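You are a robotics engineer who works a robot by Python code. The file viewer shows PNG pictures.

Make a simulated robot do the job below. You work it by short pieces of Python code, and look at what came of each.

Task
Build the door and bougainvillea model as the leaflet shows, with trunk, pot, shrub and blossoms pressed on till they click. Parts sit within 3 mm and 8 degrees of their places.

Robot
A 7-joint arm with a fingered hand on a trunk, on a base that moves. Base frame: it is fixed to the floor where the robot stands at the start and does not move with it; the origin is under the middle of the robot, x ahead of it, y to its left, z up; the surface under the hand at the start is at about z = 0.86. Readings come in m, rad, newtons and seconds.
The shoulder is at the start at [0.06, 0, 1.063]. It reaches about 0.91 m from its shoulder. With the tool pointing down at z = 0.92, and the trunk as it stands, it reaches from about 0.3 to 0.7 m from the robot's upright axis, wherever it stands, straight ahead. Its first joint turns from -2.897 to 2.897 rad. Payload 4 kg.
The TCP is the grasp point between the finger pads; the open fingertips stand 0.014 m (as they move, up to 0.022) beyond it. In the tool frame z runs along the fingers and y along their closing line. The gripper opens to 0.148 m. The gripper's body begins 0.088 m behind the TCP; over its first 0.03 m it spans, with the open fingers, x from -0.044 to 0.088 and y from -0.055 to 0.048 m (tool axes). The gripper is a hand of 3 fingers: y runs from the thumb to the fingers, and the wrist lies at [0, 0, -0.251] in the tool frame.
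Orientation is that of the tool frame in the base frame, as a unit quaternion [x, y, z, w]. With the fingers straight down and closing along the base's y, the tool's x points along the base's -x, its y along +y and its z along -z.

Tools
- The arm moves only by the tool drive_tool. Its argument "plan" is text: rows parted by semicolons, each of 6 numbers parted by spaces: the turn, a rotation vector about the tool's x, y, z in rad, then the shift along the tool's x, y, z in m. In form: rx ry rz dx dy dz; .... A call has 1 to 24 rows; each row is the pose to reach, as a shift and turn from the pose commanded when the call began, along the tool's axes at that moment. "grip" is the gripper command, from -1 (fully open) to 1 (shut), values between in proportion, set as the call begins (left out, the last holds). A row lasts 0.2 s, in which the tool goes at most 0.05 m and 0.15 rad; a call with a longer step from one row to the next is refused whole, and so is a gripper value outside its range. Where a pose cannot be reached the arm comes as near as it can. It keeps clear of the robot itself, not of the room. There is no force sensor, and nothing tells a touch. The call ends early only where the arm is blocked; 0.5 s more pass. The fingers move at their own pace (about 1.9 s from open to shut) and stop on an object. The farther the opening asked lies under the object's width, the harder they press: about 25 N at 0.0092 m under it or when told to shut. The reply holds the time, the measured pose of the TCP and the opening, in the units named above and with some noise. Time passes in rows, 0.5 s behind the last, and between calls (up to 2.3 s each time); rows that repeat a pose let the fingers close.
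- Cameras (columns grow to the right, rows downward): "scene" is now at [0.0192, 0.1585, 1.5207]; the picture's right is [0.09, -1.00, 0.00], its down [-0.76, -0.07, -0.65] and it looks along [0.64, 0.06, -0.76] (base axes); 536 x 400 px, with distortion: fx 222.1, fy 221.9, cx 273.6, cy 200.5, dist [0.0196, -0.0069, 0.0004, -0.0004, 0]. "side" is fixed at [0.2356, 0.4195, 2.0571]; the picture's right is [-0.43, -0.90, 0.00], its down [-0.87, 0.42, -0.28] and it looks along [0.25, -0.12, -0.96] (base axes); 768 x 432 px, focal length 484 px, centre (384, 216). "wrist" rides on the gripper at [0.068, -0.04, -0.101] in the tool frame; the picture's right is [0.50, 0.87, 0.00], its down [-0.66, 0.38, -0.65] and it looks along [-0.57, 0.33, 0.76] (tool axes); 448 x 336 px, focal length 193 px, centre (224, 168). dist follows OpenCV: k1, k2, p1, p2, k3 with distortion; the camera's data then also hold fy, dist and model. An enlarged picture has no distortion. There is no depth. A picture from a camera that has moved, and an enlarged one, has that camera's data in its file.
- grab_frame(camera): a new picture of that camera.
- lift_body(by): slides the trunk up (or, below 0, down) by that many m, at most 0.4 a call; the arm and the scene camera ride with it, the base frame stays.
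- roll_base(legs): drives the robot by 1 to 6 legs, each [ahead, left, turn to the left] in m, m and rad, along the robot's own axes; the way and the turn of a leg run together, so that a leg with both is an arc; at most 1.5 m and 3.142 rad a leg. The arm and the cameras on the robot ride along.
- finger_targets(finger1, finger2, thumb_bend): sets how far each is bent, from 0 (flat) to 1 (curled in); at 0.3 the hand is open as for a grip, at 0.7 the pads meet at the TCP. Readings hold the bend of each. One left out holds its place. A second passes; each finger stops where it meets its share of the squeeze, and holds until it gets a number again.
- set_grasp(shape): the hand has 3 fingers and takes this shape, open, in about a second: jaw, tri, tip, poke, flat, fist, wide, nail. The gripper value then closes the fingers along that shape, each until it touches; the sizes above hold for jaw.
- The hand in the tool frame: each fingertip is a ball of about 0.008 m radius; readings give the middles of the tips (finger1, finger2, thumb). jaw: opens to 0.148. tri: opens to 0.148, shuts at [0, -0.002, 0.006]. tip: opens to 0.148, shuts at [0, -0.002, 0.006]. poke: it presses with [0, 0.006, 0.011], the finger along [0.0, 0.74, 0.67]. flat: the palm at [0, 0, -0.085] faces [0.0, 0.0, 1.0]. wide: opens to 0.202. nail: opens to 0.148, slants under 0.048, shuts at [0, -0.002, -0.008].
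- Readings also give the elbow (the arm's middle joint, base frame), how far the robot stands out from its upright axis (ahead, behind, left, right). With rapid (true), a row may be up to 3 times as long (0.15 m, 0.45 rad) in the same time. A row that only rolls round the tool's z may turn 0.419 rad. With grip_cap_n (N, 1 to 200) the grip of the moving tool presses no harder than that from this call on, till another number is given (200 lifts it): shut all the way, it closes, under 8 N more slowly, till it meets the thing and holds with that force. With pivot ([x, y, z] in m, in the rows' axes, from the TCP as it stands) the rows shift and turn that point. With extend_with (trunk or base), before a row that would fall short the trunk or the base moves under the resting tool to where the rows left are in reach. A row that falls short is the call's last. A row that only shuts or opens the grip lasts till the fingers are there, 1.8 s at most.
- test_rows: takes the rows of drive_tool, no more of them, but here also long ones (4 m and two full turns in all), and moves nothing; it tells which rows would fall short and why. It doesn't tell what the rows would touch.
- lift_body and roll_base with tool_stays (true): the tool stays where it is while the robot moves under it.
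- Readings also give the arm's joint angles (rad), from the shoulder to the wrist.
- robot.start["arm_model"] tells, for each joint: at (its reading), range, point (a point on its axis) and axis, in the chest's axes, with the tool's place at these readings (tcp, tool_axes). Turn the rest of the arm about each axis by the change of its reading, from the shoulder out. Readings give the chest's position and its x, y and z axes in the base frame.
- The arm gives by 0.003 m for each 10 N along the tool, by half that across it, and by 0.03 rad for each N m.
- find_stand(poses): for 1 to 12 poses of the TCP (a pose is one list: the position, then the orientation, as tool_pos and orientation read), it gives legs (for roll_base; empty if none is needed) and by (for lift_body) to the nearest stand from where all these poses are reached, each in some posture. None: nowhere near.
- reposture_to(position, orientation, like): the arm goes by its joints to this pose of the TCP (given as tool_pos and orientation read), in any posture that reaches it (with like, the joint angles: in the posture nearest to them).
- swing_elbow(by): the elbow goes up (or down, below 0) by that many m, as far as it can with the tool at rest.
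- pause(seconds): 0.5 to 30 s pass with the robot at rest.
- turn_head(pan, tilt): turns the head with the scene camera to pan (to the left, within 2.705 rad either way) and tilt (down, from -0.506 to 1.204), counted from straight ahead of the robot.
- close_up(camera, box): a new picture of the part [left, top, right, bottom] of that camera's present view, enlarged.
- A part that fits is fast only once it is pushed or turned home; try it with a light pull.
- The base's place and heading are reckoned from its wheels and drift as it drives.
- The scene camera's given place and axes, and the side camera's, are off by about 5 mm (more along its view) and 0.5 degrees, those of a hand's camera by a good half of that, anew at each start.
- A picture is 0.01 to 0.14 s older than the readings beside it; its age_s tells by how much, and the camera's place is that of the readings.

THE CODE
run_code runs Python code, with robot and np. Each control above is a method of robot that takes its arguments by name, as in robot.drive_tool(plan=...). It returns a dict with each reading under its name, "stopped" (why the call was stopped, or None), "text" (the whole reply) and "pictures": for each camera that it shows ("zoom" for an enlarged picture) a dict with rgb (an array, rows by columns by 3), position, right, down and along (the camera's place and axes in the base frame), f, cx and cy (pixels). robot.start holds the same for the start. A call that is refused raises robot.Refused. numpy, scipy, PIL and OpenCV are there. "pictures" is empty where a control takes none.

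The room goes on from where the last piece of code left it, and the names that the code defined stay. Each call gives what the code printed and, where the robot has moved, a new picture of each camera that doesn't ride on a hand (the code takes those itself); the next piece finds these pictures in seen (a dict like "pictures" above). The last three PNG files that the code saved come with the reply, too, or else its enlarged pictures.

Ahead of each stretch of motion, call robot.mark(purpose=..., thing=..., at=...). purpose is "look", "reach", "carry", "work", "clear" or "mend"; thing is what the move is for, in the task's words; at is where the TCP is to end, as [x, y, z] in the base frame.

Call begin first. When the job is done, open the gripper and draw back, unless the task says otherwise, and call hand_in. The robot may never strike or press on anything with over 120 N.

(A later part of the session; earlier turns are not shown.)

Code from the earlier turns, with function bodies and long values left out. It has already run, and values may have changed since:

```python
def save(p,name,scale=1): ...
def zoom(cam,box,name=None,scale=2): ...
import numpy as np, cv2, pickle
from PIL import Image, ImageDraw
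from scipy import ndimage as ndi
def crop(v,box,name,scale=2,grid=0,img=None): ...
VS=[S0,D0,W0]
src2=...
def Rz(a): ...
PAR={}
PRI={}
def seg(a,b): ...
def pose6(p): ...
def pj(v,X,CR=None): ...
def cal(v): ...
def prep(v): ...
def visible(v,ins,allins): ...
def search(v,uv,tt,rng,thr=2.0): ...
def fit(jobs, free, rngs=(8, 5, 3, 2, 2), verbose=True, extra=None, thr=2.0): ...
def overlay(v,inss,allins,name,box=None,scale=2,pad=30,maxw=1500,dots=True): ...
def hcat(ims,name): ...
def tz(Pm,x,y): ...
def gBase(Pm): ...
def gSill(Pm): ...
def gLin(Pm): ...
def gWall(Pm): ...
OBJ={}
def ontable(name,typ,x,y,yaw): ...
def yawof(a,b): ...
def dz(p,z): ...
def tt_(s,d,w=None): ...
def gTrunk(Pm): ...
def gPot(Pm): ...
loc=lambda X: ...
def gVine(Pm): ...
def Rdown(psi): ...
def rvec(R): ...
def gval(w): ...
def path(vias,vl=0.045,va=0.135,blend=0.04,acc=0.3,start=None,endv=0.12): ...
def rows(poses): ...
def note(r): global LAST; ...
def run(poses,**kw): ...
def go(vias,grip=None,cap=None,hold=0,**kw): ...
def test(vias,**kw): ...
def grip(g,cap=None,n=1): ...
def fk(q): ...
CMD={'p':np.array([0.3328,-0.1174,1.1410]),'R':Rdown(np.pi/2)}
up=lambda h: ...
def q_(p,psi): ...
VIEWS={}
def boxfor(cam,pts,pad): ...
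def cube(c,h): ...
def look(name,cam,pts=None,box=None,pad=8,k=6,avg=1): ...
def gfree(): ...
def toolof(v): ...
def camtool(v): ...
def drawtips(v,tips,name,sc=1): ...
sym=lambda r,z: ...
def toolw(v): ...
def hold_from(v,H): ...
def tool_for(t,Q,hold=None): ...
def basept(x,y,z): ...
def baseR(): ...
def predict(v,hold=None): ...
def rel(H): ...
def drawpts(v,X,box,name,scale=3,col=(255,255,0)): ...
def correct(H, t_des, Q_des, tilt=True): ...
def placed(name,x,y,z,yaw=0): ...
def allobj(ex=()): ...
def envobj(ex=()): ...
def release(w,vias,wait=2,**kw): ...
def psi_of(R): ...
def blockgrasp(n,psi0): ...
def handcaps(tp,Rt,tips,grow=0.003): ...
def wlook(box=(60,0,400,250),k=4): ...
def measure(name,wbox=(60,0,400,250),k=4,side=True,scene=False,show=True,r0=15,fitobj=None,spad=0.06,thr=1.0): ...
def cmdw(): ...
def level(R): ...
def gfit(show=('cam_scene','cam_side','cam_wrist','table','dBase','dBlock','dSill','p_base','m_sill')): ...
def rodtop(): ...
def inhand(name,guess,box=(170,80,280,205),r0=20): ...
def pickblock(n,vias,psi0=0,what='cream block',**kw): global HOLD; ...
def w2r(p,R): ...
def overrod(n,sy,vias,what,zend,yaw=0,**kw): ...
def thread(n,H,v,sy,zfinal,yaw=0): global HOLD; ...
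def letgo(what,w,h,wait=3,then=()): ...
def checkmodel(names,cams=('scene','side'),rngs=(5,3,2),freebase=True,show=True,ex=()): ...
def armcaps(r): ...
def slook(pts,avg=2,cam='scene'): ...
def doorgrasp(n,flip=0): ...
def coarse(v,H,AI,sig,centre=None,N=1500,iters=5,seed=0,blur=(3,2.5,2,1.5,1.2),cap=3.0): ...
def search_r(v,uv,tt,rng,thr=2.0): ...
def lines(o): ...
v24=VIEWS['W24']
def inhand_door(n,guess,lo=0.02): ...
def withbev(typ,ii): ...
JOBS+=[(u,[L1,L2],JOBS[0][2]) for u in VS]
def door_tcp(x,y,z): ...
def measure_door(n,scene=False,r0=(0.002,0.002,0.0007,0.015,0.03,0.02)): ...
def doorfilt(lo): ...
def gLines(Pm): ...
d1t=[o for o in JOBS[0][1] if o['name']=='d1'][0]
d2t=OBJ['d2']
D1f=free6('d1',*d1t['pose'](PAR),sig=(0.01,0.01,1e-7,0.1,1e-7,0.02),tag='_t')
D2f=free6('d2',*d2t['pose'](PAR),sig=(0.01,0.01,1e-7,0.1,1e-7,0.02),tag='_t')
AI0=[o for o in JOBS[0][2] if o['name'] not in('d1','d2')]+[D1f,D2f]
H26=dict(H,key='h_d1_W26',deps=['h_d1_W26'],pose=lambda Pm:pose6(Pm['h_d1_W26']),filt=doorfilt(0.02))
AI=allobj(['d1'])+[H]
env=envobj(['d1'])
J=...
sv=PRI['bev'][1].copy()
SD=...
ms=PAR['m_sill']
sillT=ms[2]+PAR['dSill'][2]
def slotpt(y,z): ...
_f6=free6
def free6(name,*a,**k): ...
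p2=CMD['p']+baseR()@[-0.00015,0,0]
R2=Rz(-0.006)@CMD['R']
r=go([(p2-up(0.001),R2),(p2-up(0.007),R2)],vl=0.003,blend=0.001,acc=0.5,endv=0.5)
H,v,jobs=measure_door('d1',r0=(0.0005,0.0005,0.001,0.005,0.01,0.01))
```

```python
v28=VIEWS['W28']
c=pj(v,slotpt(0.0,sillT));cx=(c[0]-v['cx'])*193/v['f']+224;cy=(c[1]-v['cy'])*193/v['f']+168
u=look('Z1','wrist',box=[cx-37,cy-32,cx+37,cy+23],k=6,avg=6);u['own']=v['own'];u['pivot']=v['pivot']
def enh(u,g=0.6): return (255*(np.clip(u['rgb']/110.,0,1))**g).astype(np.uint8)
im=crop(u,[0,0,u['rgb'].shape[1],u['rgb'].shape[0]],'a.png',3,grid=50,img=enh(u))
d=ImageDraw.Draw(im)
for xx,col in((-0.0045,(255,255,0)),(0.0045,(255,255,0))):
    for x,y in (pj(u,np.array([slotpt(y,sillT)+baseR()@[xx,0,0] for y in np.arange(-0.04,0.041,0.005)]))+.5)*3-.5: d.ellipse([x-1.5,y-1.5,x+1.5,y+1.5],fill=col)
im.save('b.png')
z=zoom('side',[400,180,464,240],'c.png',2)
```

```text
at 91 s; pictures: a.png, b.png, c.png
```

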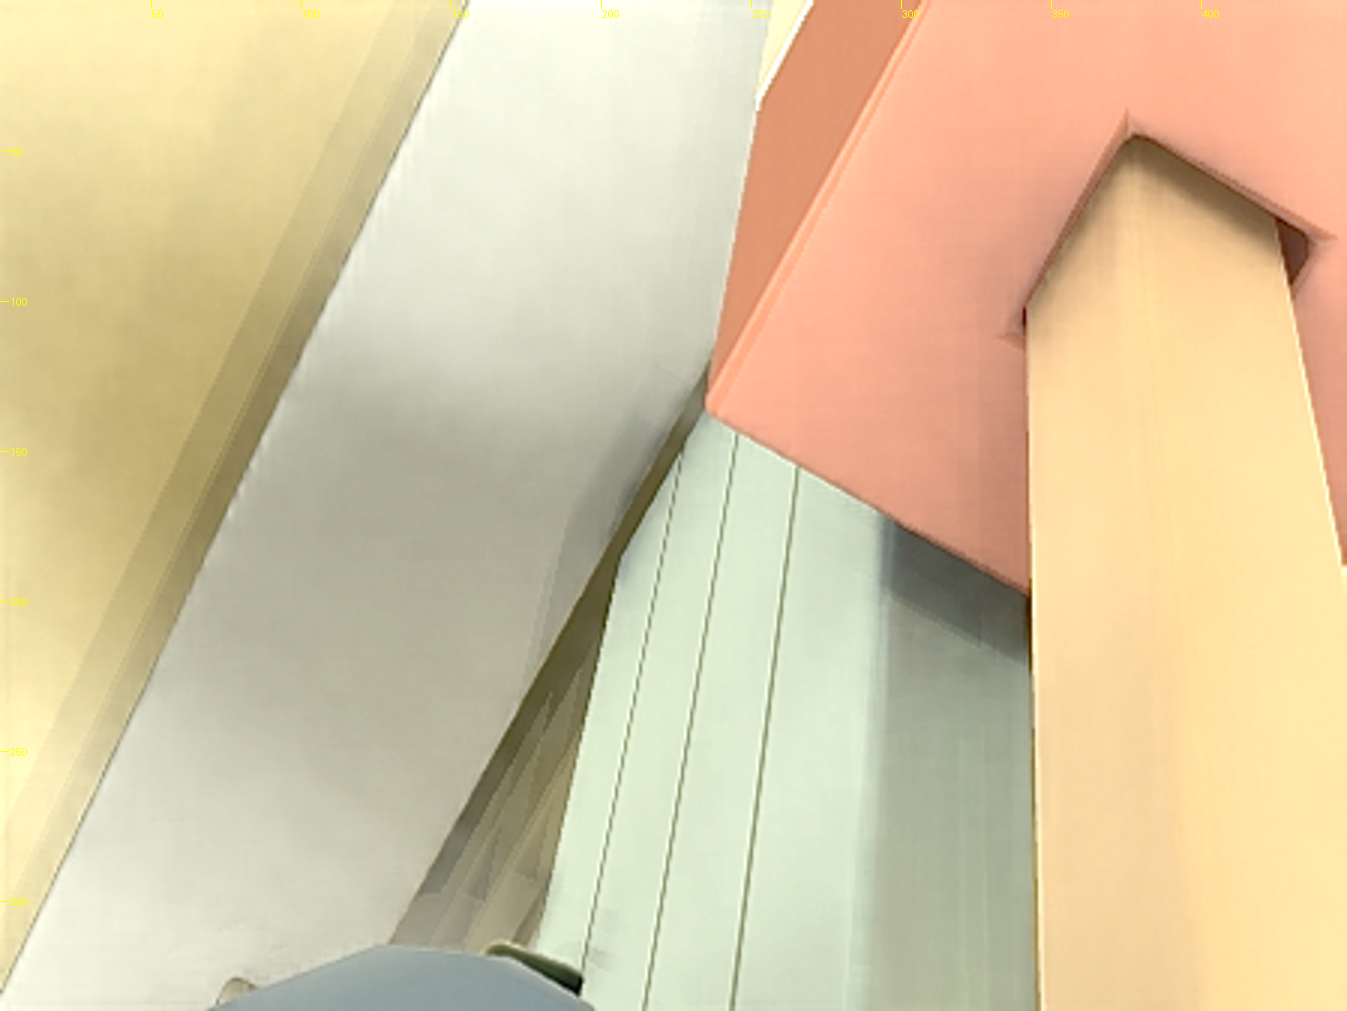

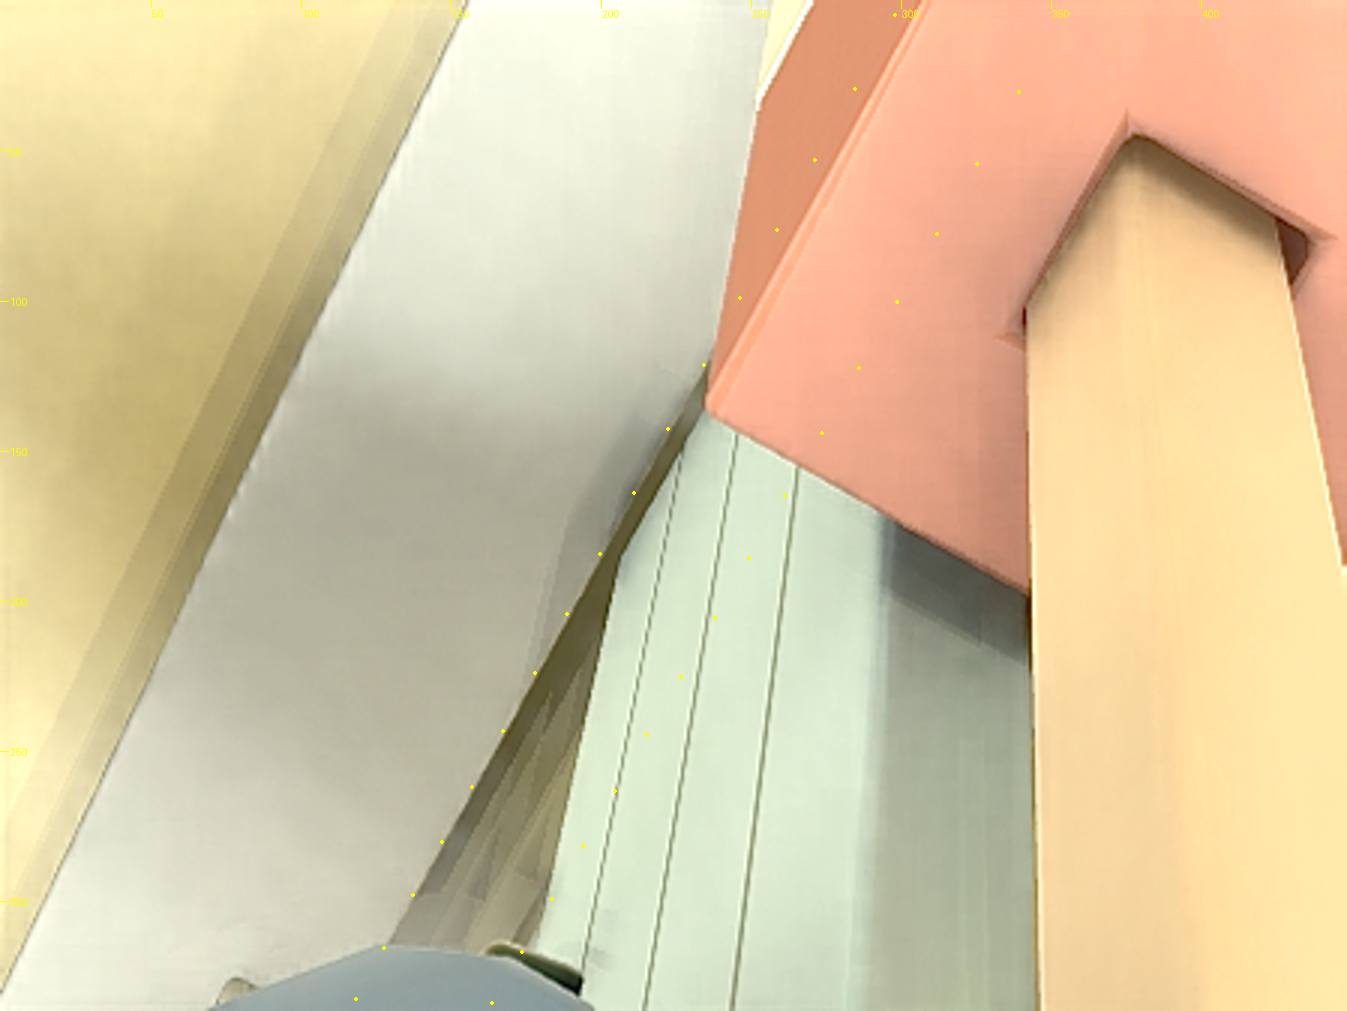

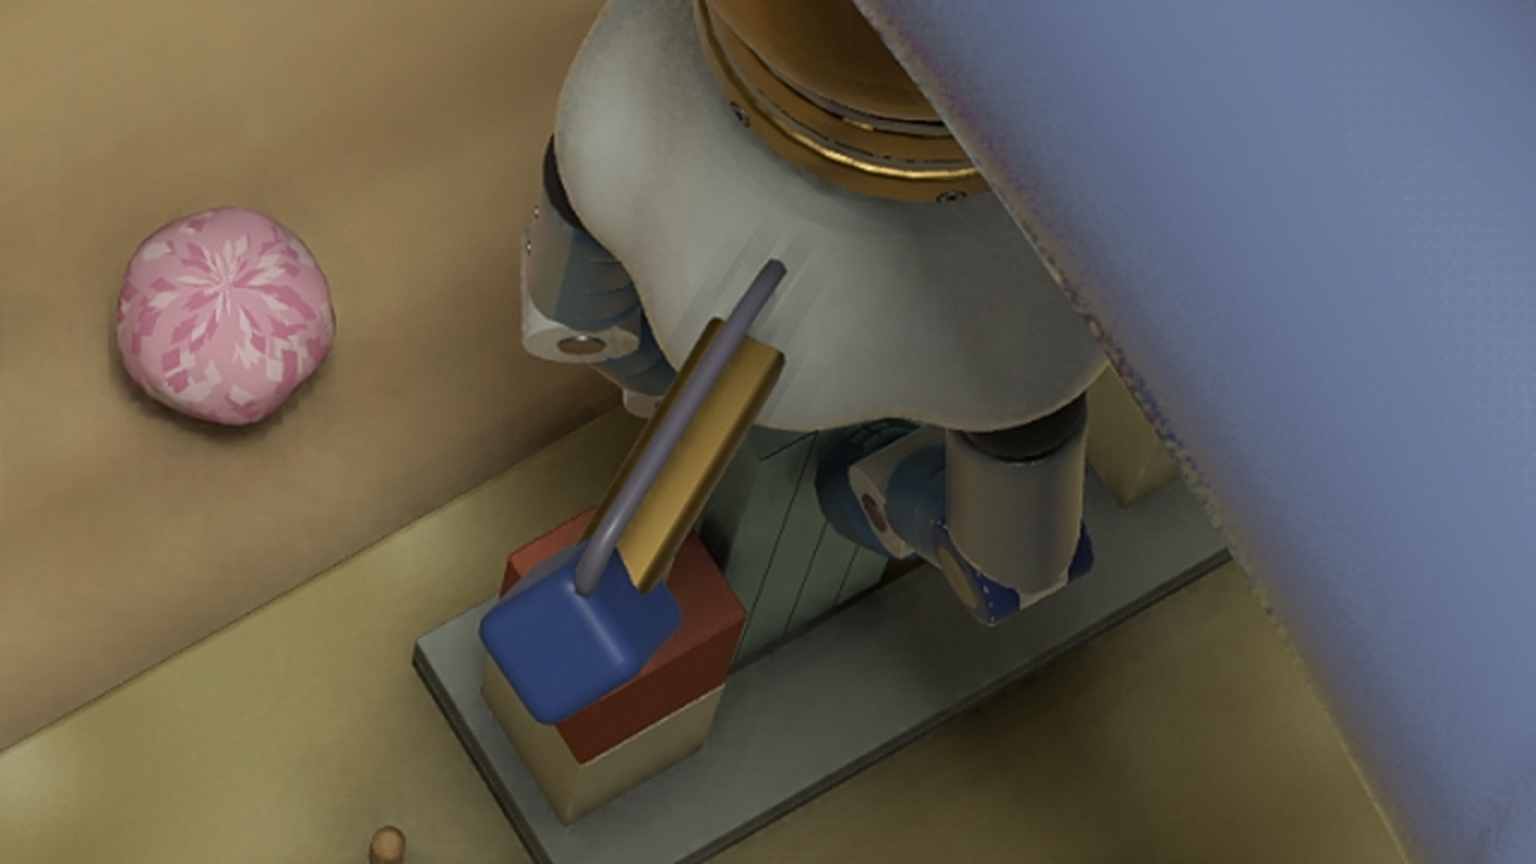

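```python
sd_=slook(cube(basept(0,0.02,0.07),[0.04,0.07,0.07]),cam='side',avg=3)
AI=allobj(['d1'])+[H];env=envobj(['d1'])
k=H['key'];PRI[k][0][2]=basept(0,0,sillT+0.0002)[2];PRI[k][1][2]=0.00005
for key in('m_B1','m_B2','m_R1','m_R2','m_sill'): PRI[key][0][:]=PAR[key]
SD=fit([(v,env+[H,lines(H)],AI),(sd_,[H,lines(H),OBJ['sill'],OBJ['R2'],OBJ['B2'],OBJ['base']],AI),(u,[H,lines(H),OBJ['sill'],OBJ['R2']],AI)],[k,v['own'],'m_sill','m_B2','m_R2'],rngs=(4,3,2,2),thr=1.0)
print(rel(H),SD[k]*1e3,hold_from(v,H)[0]);print(PAR['m_sill']*1e3,PAR['m_B2']*1e3,PAR['m_R2']*1e3)
overlay(sd_,[H,lines(H),OBJ['sill'],OBJ['R2'],OBJ['B2']],AI,'a.png',scale=3);overlay(u,[H,lines(H),OBJ['sill'],OBJ['R2']],AI,'b.png',scale=3);
```

```text
W29/base 110/141 med0.26; W29/sill 122/124 med0.22; W29/B1 7/9 med0.38; W29/R1 23/27 med0.39; W29/B2 75/78 med0.30; W29/R2 92/98 med0.28; W29/d1 37/47 med0.11; W29/d1L 44/48 med0.05; SI30/d1 11/11 med0.23; SI30/d1L 30/38 med0.16; SI30/sill 95/102 med0.10; SI30/R2 42/48 med0.53; SI30/B2 68/73 med0.23; SI30/base 39/41 med0.29; Z1/d1 27/31 med0.16; Z1/d1L 39/41 med0.06; Z1/sill 47/50 med0.37; Z1/R2 29/34 med0.25
(array([ 0.61, 19.62, 15.82]), array([-7.5, -3.2,  1.1])) [0.0944 0.1981 0.05   2.2678 2.7347 1.3889] [0.0001 0.0016 0.1248]
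[-0.076  -0.3865 -0.101   2.5687  0.2876 -0.7543] [ 0.2626 56.0842 15.9119 -7.6824 -1.1056  3.6391] [ 0.4155 56.2584 58.9925 11.9254 -0.343  -2.3096]
at 91 s; pictures: a.png, b.png
```

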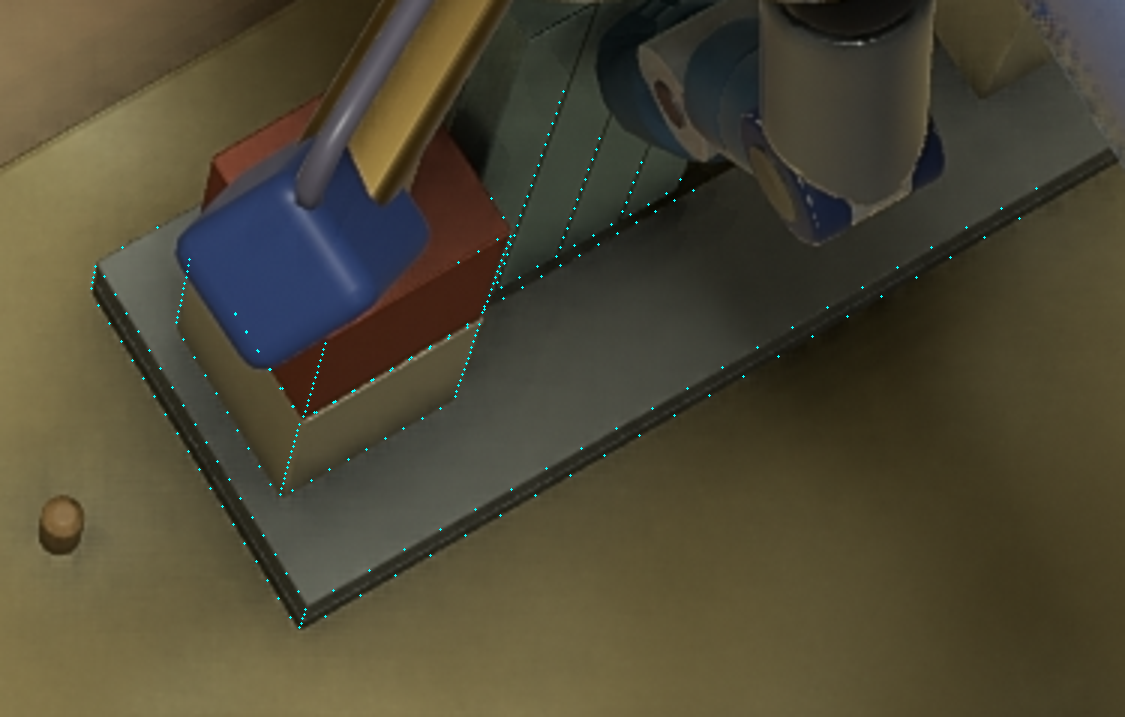

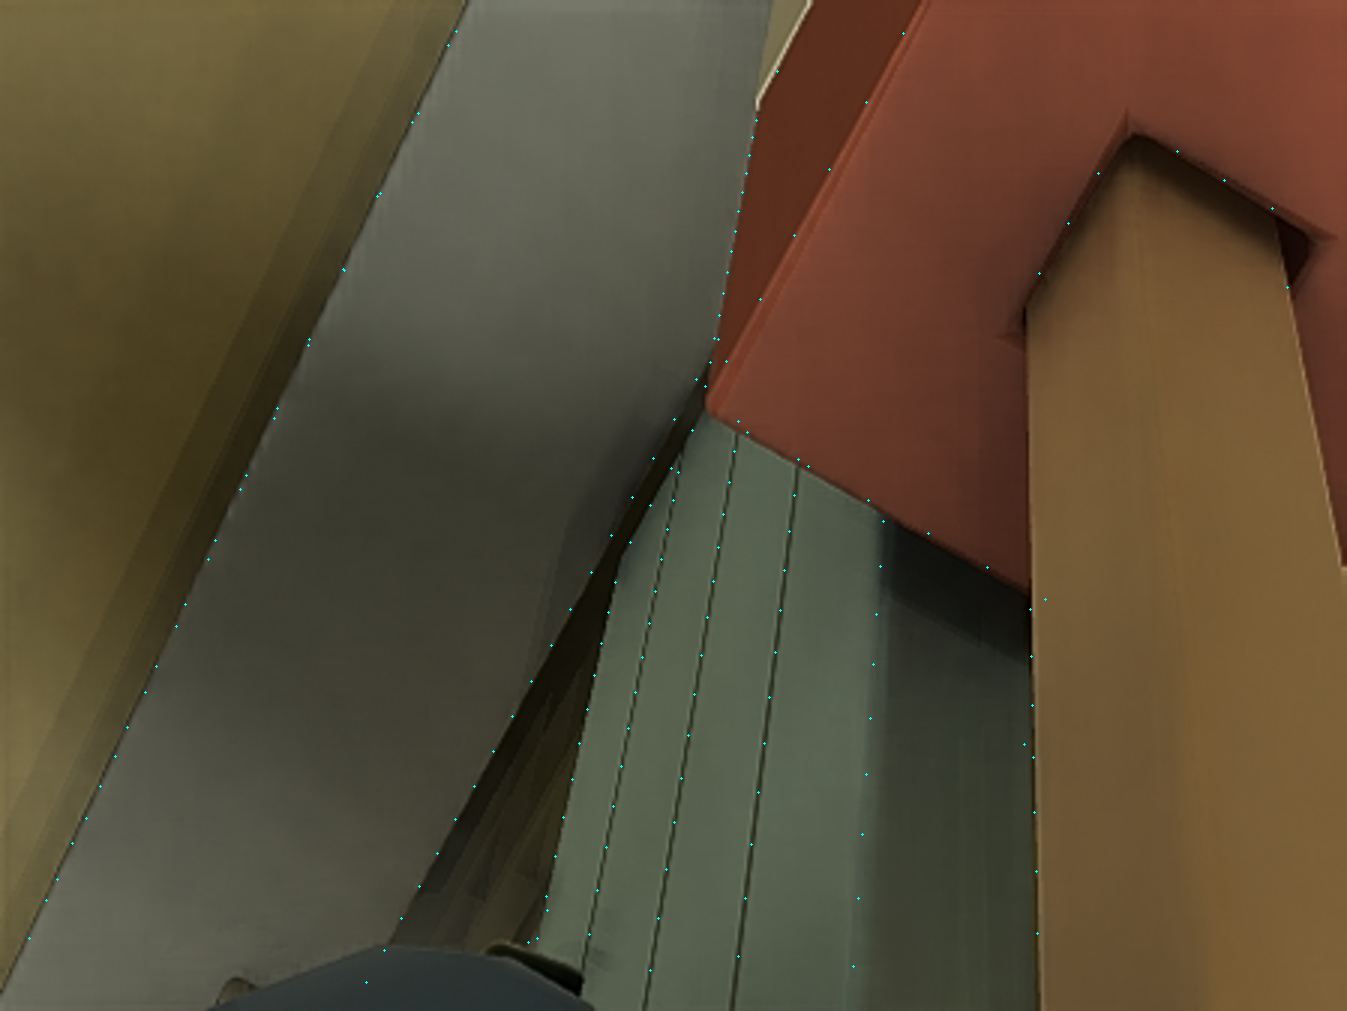

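```python
HOLD=hold_from(v,H);HZ=HOLD[0][2]
def measure_door(n,show=True,r0=(0.0007,0.0007,0.0003,0.006,0.012,0.01),hz_sig=0.00015,yc=0.0):
    v=wlook((110,0,340,220));H=free6(n,*predict(v),tag='_'+v['name']);AI=allobj([n])+[H];env=envobj([n])
    fit([(v,env,AI)],[v['own']],rngs=(8,5,3),verbose=False,thr=1.0)
    H=free6(n,*predict(v),tag='_'+v['name']);AI=allobj([n])+[H]
    coarse(v,H,AI,r0,centre=[0,0,0.12])
    c=pj(v,H['pose'](PAR)[0]+up(0.01));cx=(c[0]-v['cx'])*193/v['f']+224;cy=(c[1]-v['cy'])*193/v['f']+168
    u=look('Z'+v['name'],'wrist',box=[cx-40,cy-25,cx+34,cy+30],k=6,avg=4);u['own']=v['own'];u['pivot']=v['pivot'];u['caps']=v['caps']
    jobs=[(v,env+[H,lines(H)],AI),(u,env+[H,lines(H)],AI)];fr=[v['own'],H['key']]
    SD=fit(jobs,fr,rngs=(4,3,2,2),thr=1.0,extra=lambda:np.array([(hold_from(v,H)[0][2]-HZ)/hz_sig]))
    t,rr=rel(H);ms=PAR['m_sill']*1e3
    print('own',np.round(PAR[v['own']]*1e3,2),'| rel',t,rr,'in slot',np.round([t[0]-ms[0]+ms[3]*t[1]/1e3,t[1]-ms[1]],2),'sd',np.round(SD[H['key']]*1e3,2));print('hold',np.round(hold_from(v,H)[0]*1e3,2))
    if show:
        u2=dict(u,rgb=enh(u));overlay(u2,[H,lines(H),OBJ['sill']]+[OBJ[k] for k in('d1',) if k!=n],AI,'a.png',box=[0,0,u['rgb'].shape[1],u['rgb'].shape[0]],scale=3)
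    return H,v,jobs
robot.mark(purpose='mend',thing='door leaf caught on the edge of the slot',at=[float(x) for x in CMD['p']+up(0.006)])
c=CMD['p'].copy();R=CMD['R'];p2=c+up(0.0058)+baseR()@[-0.0006,0.0002,0]
r=run([(c+up(0.003),R),(c+up(0.0055),R),(p2,R)])
H,v,jobs=measure_door('d1')
```

```text
t 91.9 pos [0.4773 0.1759 1.0298] err mm [-0.3  1.5 -1.2] mrad [-1.3 -0.3  2.9] w 0.0055 r [ 7.5  7.5 13.9] tz [4.8 5.4 6.1] stop None
W31/base 110/140 med0.30; W31/sill 122/123 med0.20; W31/B1 4/8 med0.76; W31/R1 23/25 med0.45; W31/B2 73/78 med0.29; W31/R2 93/98 med0.26; W31/d1 44/47 med0.13; W31/d1L 46/47 med0.06; ZW31/base 18/25 med0.10; ZW31/sill 41/42 med0.40; ZW31/B2 13/13 med0.25; ZW31/R2 33/39 med0.34; ZW31/d1 28/28 med0.10; ZW31/d1L 35/37 med0.08
own [ 0.46 -1.06 -0.36  0.01  0.92  1.28] | rel [ 0.06 20.38 17.29] [ 3.1 -3.3 -1.3] in slot [ 0.19 20.77] sd [0.1  0.27 0.18 2.   1.97 0.95]
hold [  0.73   1.98 124.8 ]
at 92 s; pictures: scene, side, a.png
```

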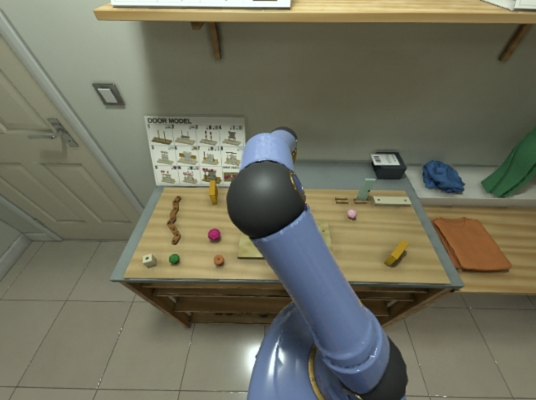

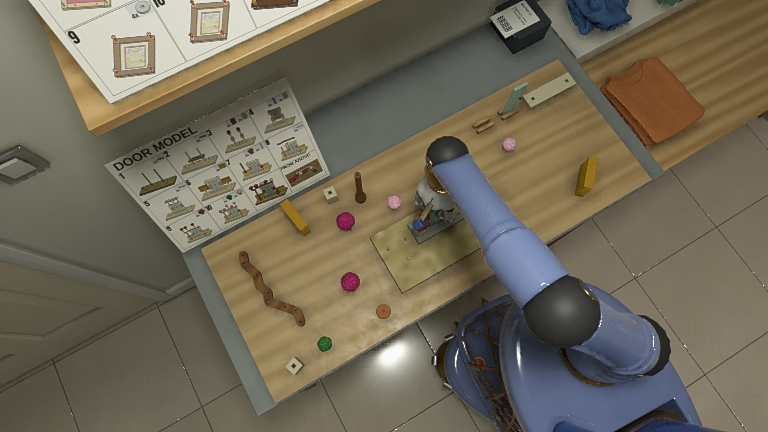

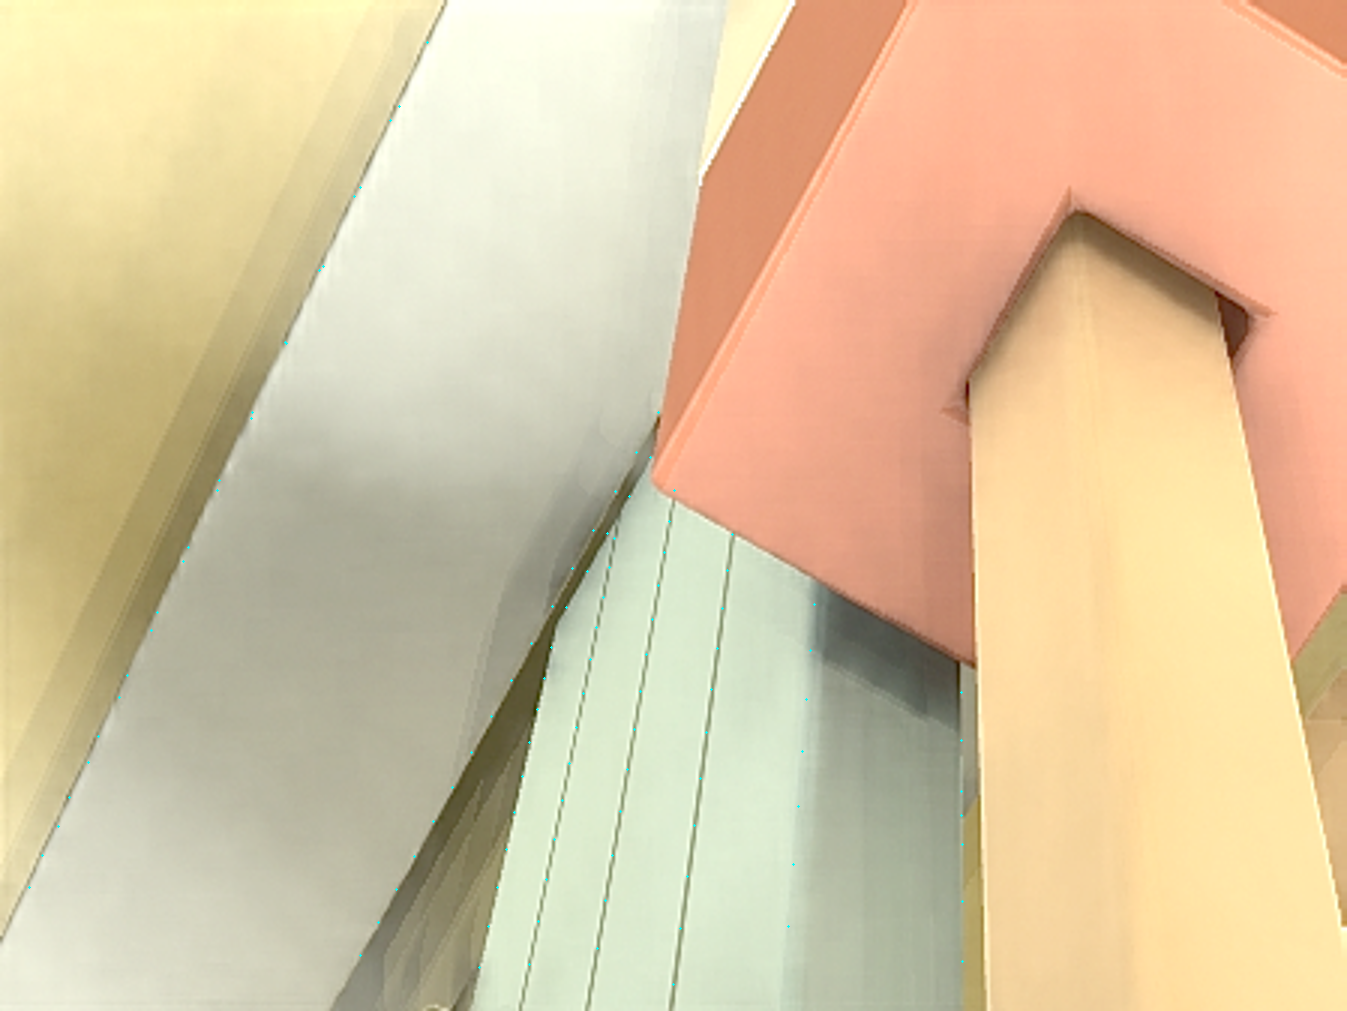

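```python
ms=PAR['m_sill']
def gapprof(u,ys,z):
    xs=np.arange(-0.0065,-0.0015,0.00005);g=u['rgb'].astype(float).mean(2);out=[]
    for y in ys:
        X=np.array([[basept(ms[0]-ms[3]*yy+x,ms[1]+yy,z) for x in xs] for yy in y+np.linspace(-0.002,0.002,9)]);p=pj(u,X)
        pr=ndi.map_coordinates(g,[p[...,1],p[...,0]],order=3).mean(0);d=np.gradient(pr)
        out.append((round(y*1e3,1),round(xs[d.argmin()]*1e3,2),round(xs[d.argmax()]*1e3,2),round((xs[d.argmax()]-xs[d.argmin()])*1e3,2)))
    return out
print(gapprof(VIEWS['Z1'],[0.004,0.007,0.012],sillT));print(gapprof(VIEWS['ZW31'],[0.002,0.005,0.011],sillT))
print(rel(H))
```

```text
[(4.0, np.float64(-4.45), np.float64(-3.25), np.float64(1.2)), (7.0, np.float64(-4.45), np.float64(-3.25), np.float64(1.2)), (12.0, np.float64(-4.45), np.float64(-3.25), np.float64(1.2))]
[(2.0, np.float64(-4.45), np.float64(-3.65), np.float64(0.8)), (5.0, np.float64(-4.4), np.float64(-3.65), np.float64(0.75)), (11.0, np.float64(-4.45), np.float64(-3.6), np.float64(0.85))]
(array([ 0.06, 20.38, 17.29]), array([ 3.1, -3.3, -1.3]))
at 92 s; pictures: none, as the robot has not moved
```

```python
HOLD=hold_from(v,H)
robot.mark(purpose='carry',thing='door leaf into the slot of the sill',at=[float(x) for x in CMD['p']-up(0.009)])
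c=CMD['p'].copy();R=CMD['R'];p2=c+baseR()@[-0.00005,-0.0007,0]
r=run([(p2,R),(p2-up(0.0015),R),(p2-up(0.003),R),(p2-up(0.005),R)])
H,v,jobs=measure_door('d1',hz_sig=0.0005);print(gapprof(VIEWS['Z'+v['name']],[0.003,0.006,0.011],sillT))
```

```text
t 92.8 pos [0.4783 0.1735 1.0284] err mm [ 0.7 -0.2  2.4] mrad [-1.2 -3.1  2.9] w 0.0056 r [ 7.5  7.5 13.9] tz [4.8 5.4 6.1] stop None
W32/base 117/140 med0.33; W32/sill 125/128 med0.20; W32/B1 8/13 med0.65; W32/R1 21/24 med0.35; W32/B2 75/78 med0.34; W32/R2 94/98 med0.29; W32/d1 46/50 med0.19; W32/d1L 46/48 med0.05; ZW32/base 20/25 med0.21; ZW32/sill 38/41 med0.44; ZW32/B2 11/11 med0.29; ZW32/R2 33/39 med0.34; ZW32/d1 28/30 med0.17; ZW32/d1L 35/36 med0.06
own [-0.2  -0.16 -0.05  0.89 -0.43  0.38] | rel [ 0.32 19.47 15.97] [ 4.3 -0.8 -3.2] in slot [ 0.45 19.86] sd [0.12 0.3  0.4  2.29 2.14 1.04]
hold [  0.43   1.77 124.55]
[(3.0, np.float64(-4.45), np.float64(-3.55), np.float64(0.9)), (6.0, np.float64(-4.45), np.float64(-3.55), np.float64(0.9)), (11.0, np.float64(-4.5), np.float64(-3.5), np.float64(1.0))]
at 93 s; pictures: scene, side, a.png
```

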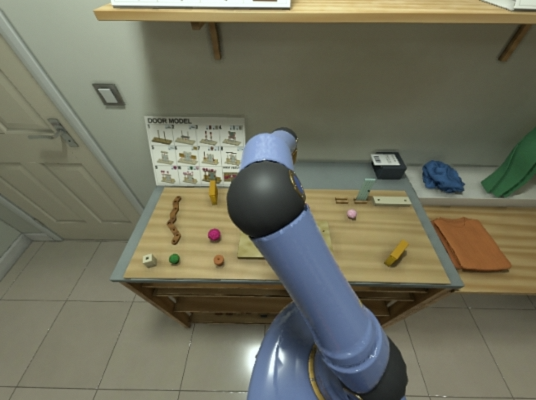

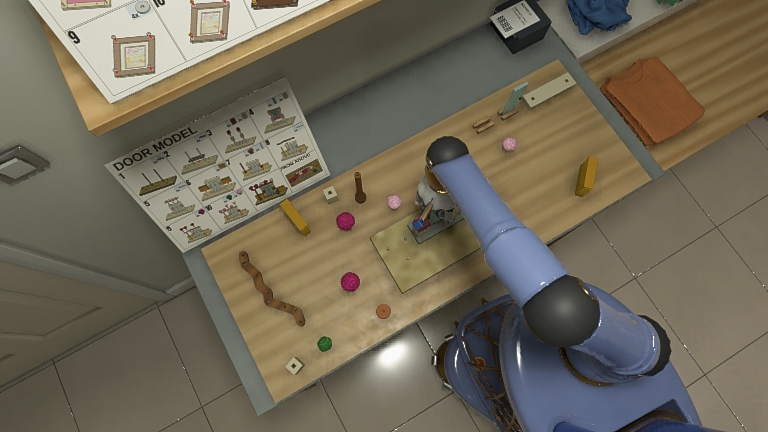

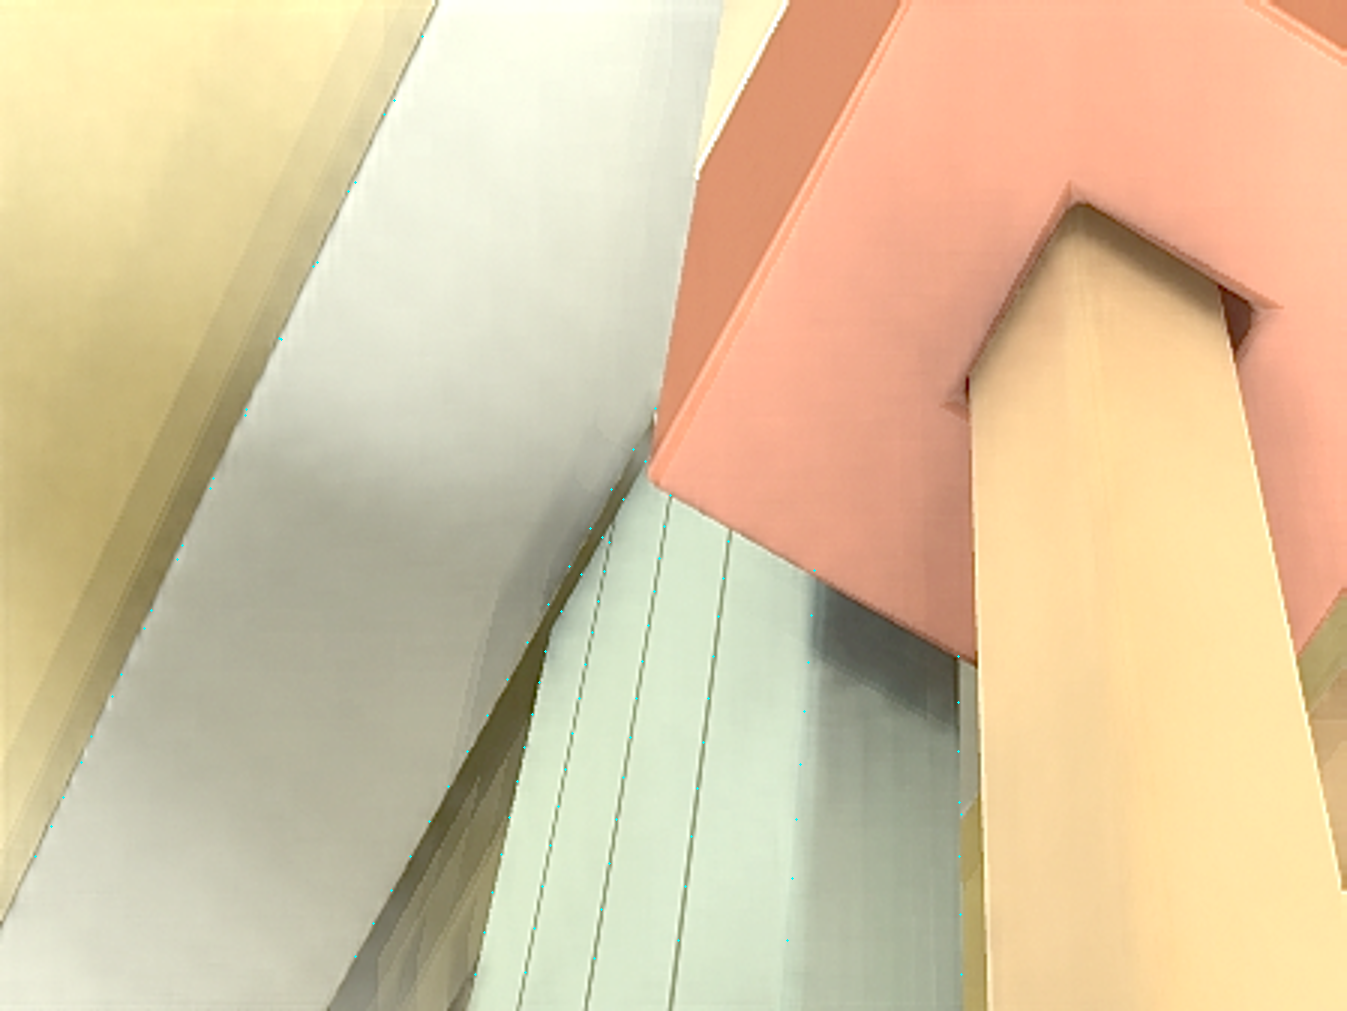

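```python
HOLD=hold_from(v,H);HZ=0.1246
robot.mark(purpose='mend',thing='door leaf caught on the edge of the slot',at=[float(x) for x in CMD['p']])
c=CMD['p'].copy();R=CMD['R'];R2=Rz(0.007)@R;p2=c+baseR()@[-0.00055,0,0]
r=run([(c+up(0.003),R),(c+up(0.0052),R),(p2+up(0.0052),R2),(p2+up(0.0045),R2),(p2+up(0.003),R2),(p2+up(0.0015),R2),(p2+up(0.0005),R2)])
H,v,jobs=measure_door('d1',hz_sig=0.0005);print(gapprof(VIEWS['Z'+v['name']],[0.003,0.006,0.011],sillT))
```

```text
t 94.4 pos [0.4767 0.174  1.0273] err mm [-0.3  0.3  0.8] mrad [ 0.4 -1.6  4.3] w 0.0055 r [ 7.5  7.5 13.9] tz [4.8 5.4 6.1] stop None
W33/base 109/137 med0.29; W33/sill 118/126 med0.23; W33/B1 4/10 med0.52; W33/R1 23/26 med0.37; W33/B2 73/78 med0.33; W33/R2 96/98 med0.35; W33/d1 41/43 med0.09; W33/d1L 44/47 med0.06; ZW33/base 21/26 med0.10; ZW33/sill 35/41 med0.48; ZW33/B2 13/13 med0.20; ZW33/R2 34/39 med0.39; ZW33/d1 23/23 med0.13; ZW33/d1L 32/35 med0.08
own [ 0.15 -0.2  -0.28  0.32  0.38  1.62] | rel [-0.06 19.23 13.75] [ 2.7 -2.9  7.5] in slot [ 0.07 19.62] sd [0.32 0.73 0.3  2.86 4.92 2.22]
hold [  0.64   2.   124.46]
[(3.0, np.float64(-4.4), np.float64(-4.1), np.float64(0.3)), (6.0, np.float64(-4.95), np.float64(-4.1), np.float64(0.85)), (11.0, np.float64(-4.55), np.float64(-4.15), np.float64(0.4))]
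at 94 s; pictures: scene, side, a.png
```

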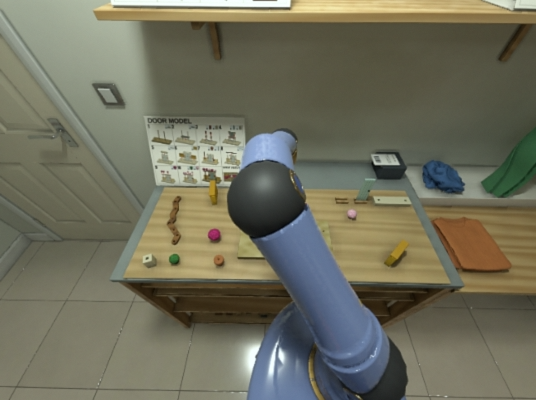

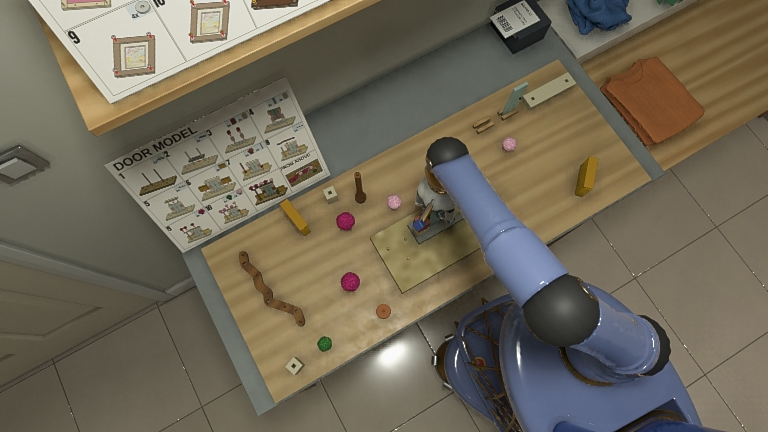

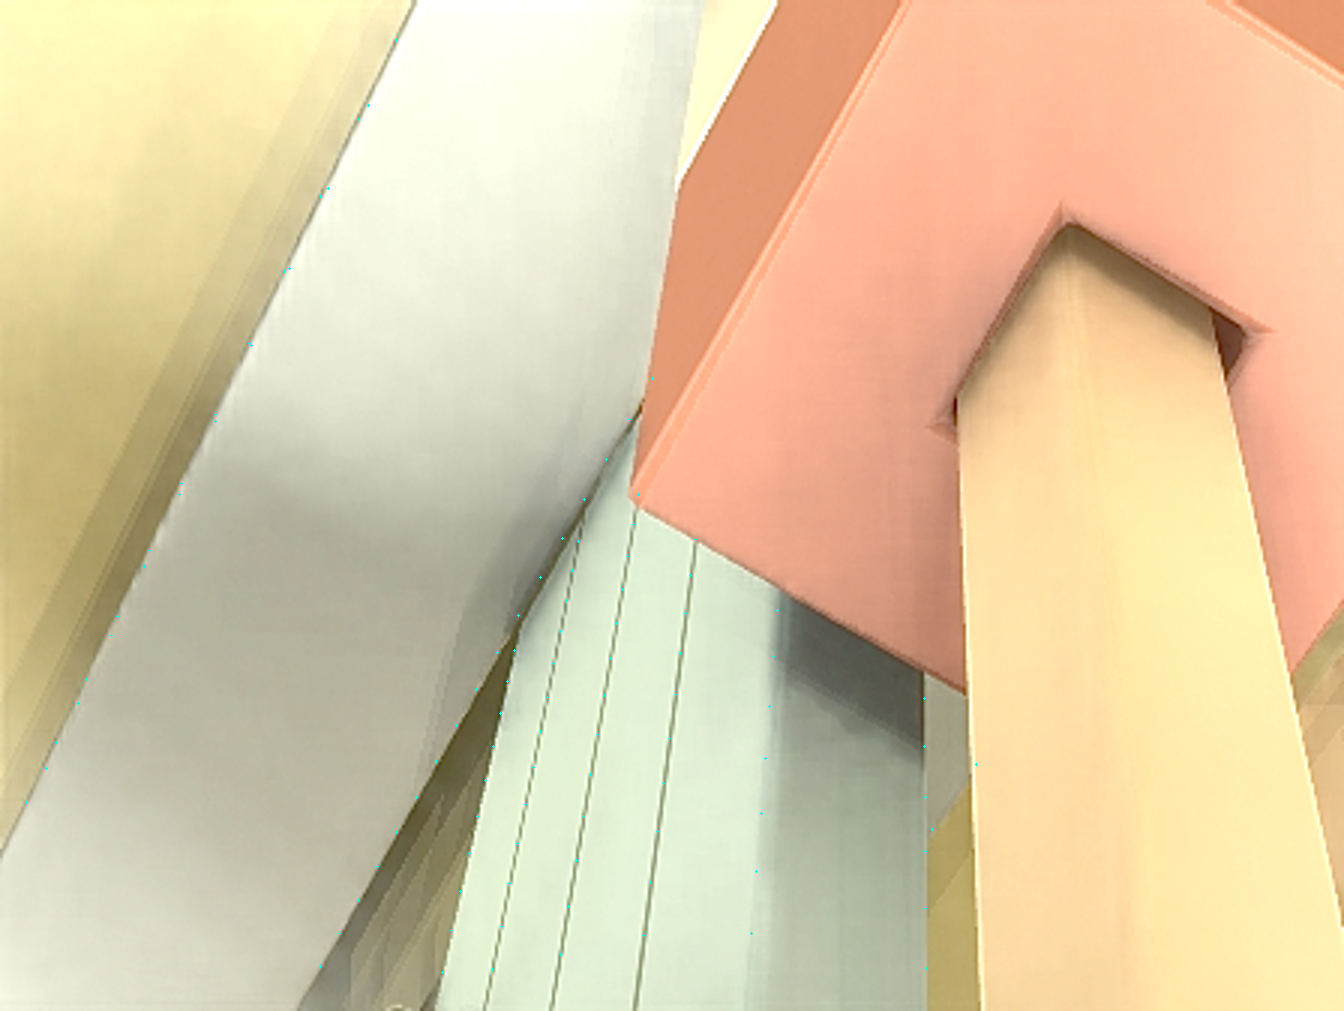

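```python
HOLD=hold_from(v,H)
robot.mark(purpose='carry',thing='door leaf into the slot of the sill',at=[float(x) for x in CMD['p']-up(0.007)])
c=CMD['p'].copy();R=CMD['R'];d=baseR()@[0,0.0014,0]
r=run([(c-up(0.002),R),(c-up(0.004)+d*0.6,R),(c-up(0.005)+d,R),(c-up(0.0065)+d,R),(c-up(0.0075)+d,R)])
H,v,jobs=measure_door('d1',hz_sig=0.0003);print(toolw(v)[0]-CMD['p'])
```

```text
t 95.5 pos [0.4772 0.1758 1.0206] err mm [0.3 0.7 1.6] mrad [ 0.4 -1.6  4.3] w 0.0055 r [ 7.5  7.5 13.9] tz [4.8 5.4 6.1] stop None
W34/base 103/132 med0.29; W34/sill 112/116 med0.19; W34/R1 28/31 med0.44; W34/B2 74/78 med0.27; W34/R2 94/98 med0.34; W34/d1 36/38 med0.12; W34/d1L 38/41 med0.06; ZW34/base 16/20 med0.14; ZW34/sill 34/39 med0.48; ZW34/B2 18/18 med0.29; ZW34/R2 37/41 med0.42; ZW34/d1 17/18 med0.09; ZW34/d1L 28/30 med0.11
own [ 0.41  0.34  0.68  0.44 -0.31  0.63] | rel [ 0.08 19.27  7.5 ] [-8.2 -4.1  3.9] in slot [ 0.21 19.66] sd [0.43 0.97 0.28 3.31 6.74 2.93]
hold [ -0.87   2.26 124.52]
[ 0.0003 -0.0003  0.0009]
at 96 s; pictures: scene, side, a.png
```

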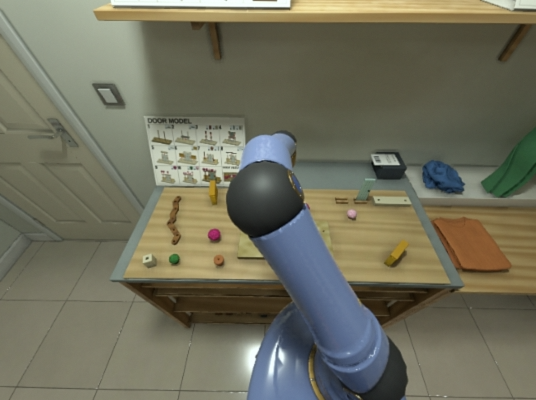

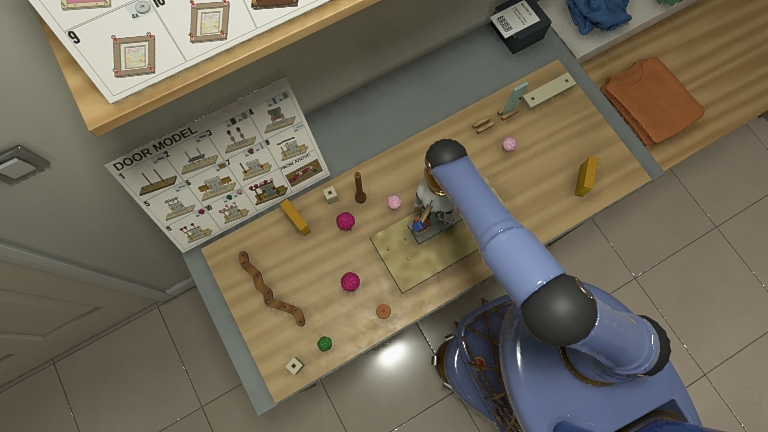

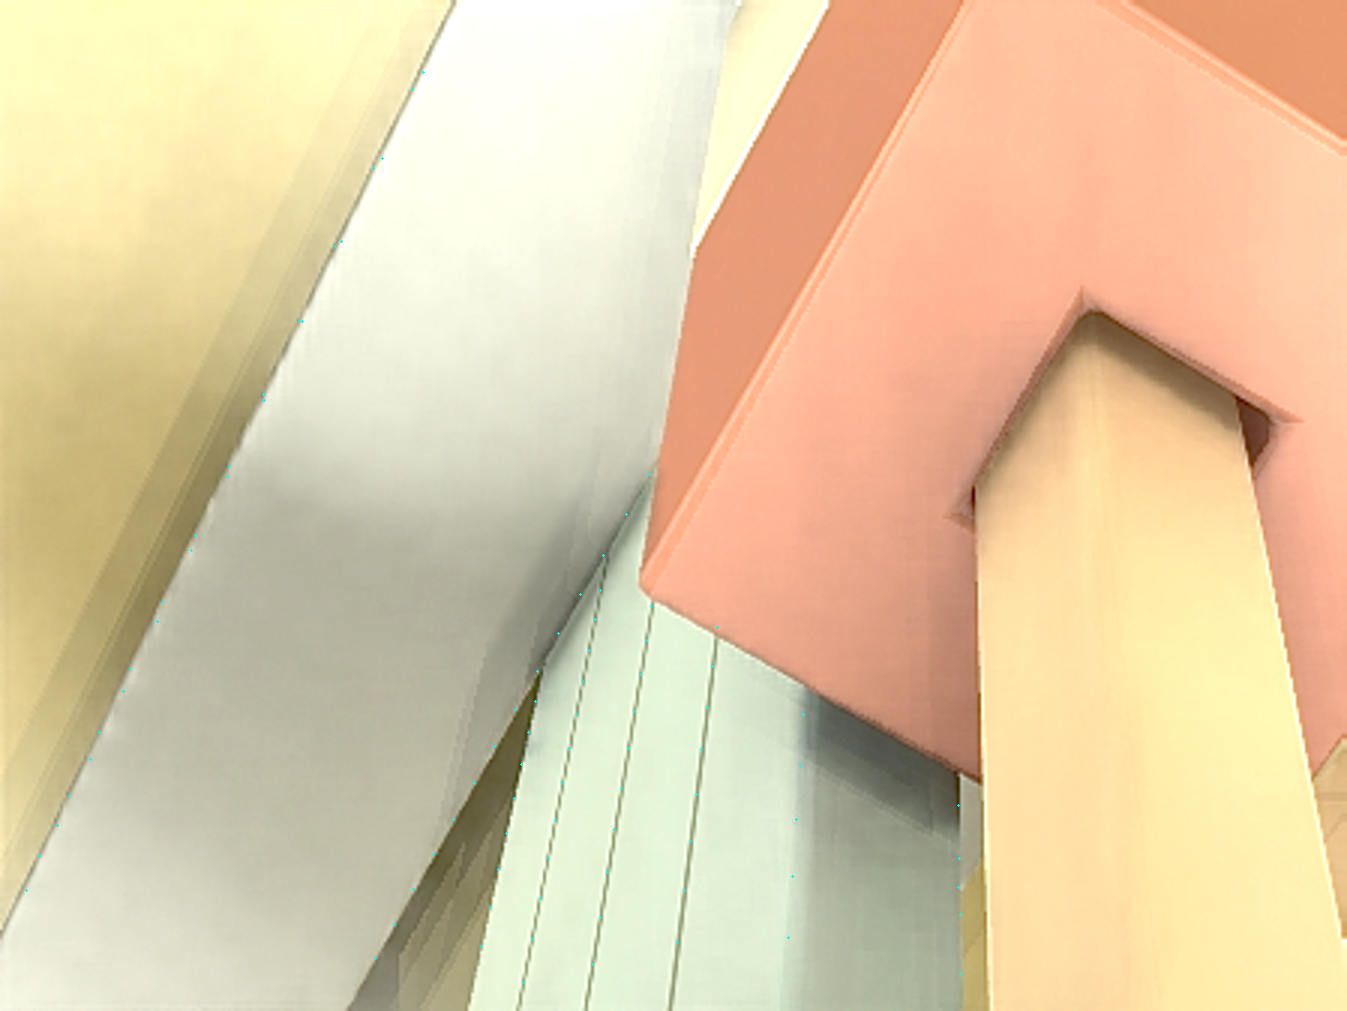

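```python
placed('d1',-0.0001,0.020,0.007);OBJ['d1']['filt']=doorfilt(0.012)
c=CMD['p'].copy();R=CMD['R']
robot.mark(purpose='clear',thing='door leaf',at=[float(x) for x in c+up(0.075)])
grip(gval(0.034))
go([(c+up(0.075),R)],vl=0.03,endv=0.5)
PAR['p_d2'][:]=PAR[D2f['key']][[0,1,3]]
g,Rg=doorgrasp('d2',-np.pi);c=CMD['p'].copy()
vs=[([0.53,0.08,1.10],Rdown(-0.85)),([0.61,-0.06,1.08],Rdown(-2.0)),(g+up(0.045),Rg)]
test(vs+[(g,Rg)]);print(len(path(vs,va=0.148,acc=0.5,endv=0.4)))
p=robot.grab_frame(camera='wrist')['pictures']['wrist'];save(p,'a.png',2.5)
```

```text
t 97.0 pos [0.4771 0.1747 1.0198] err mm [ 0.2 -0.4  0.8] mrad [ 0.4 -1.6  4.3] w 0.0337 r [25.7 24.3 24.9] tz [5.7 6.2 6.1] stop None
t 99.0 pos [0.4775 0.1753 1.0942] err mm [0.6 0.2 0.2] mrad [ 0.4 -1.6  4.3] w 0.0338 r [25.7 24.3 24.9] tz [5.7 6.2 6.1] stop None
every row is in reach
fingertips at the last pose, as now bent (base frame): [[0.654, -0.186, 0.987], [0.651, -0.143, 0.987], [0.691, -0.161, 0.987]]
23
at 99 s; pictures: scene, side, a.png
```

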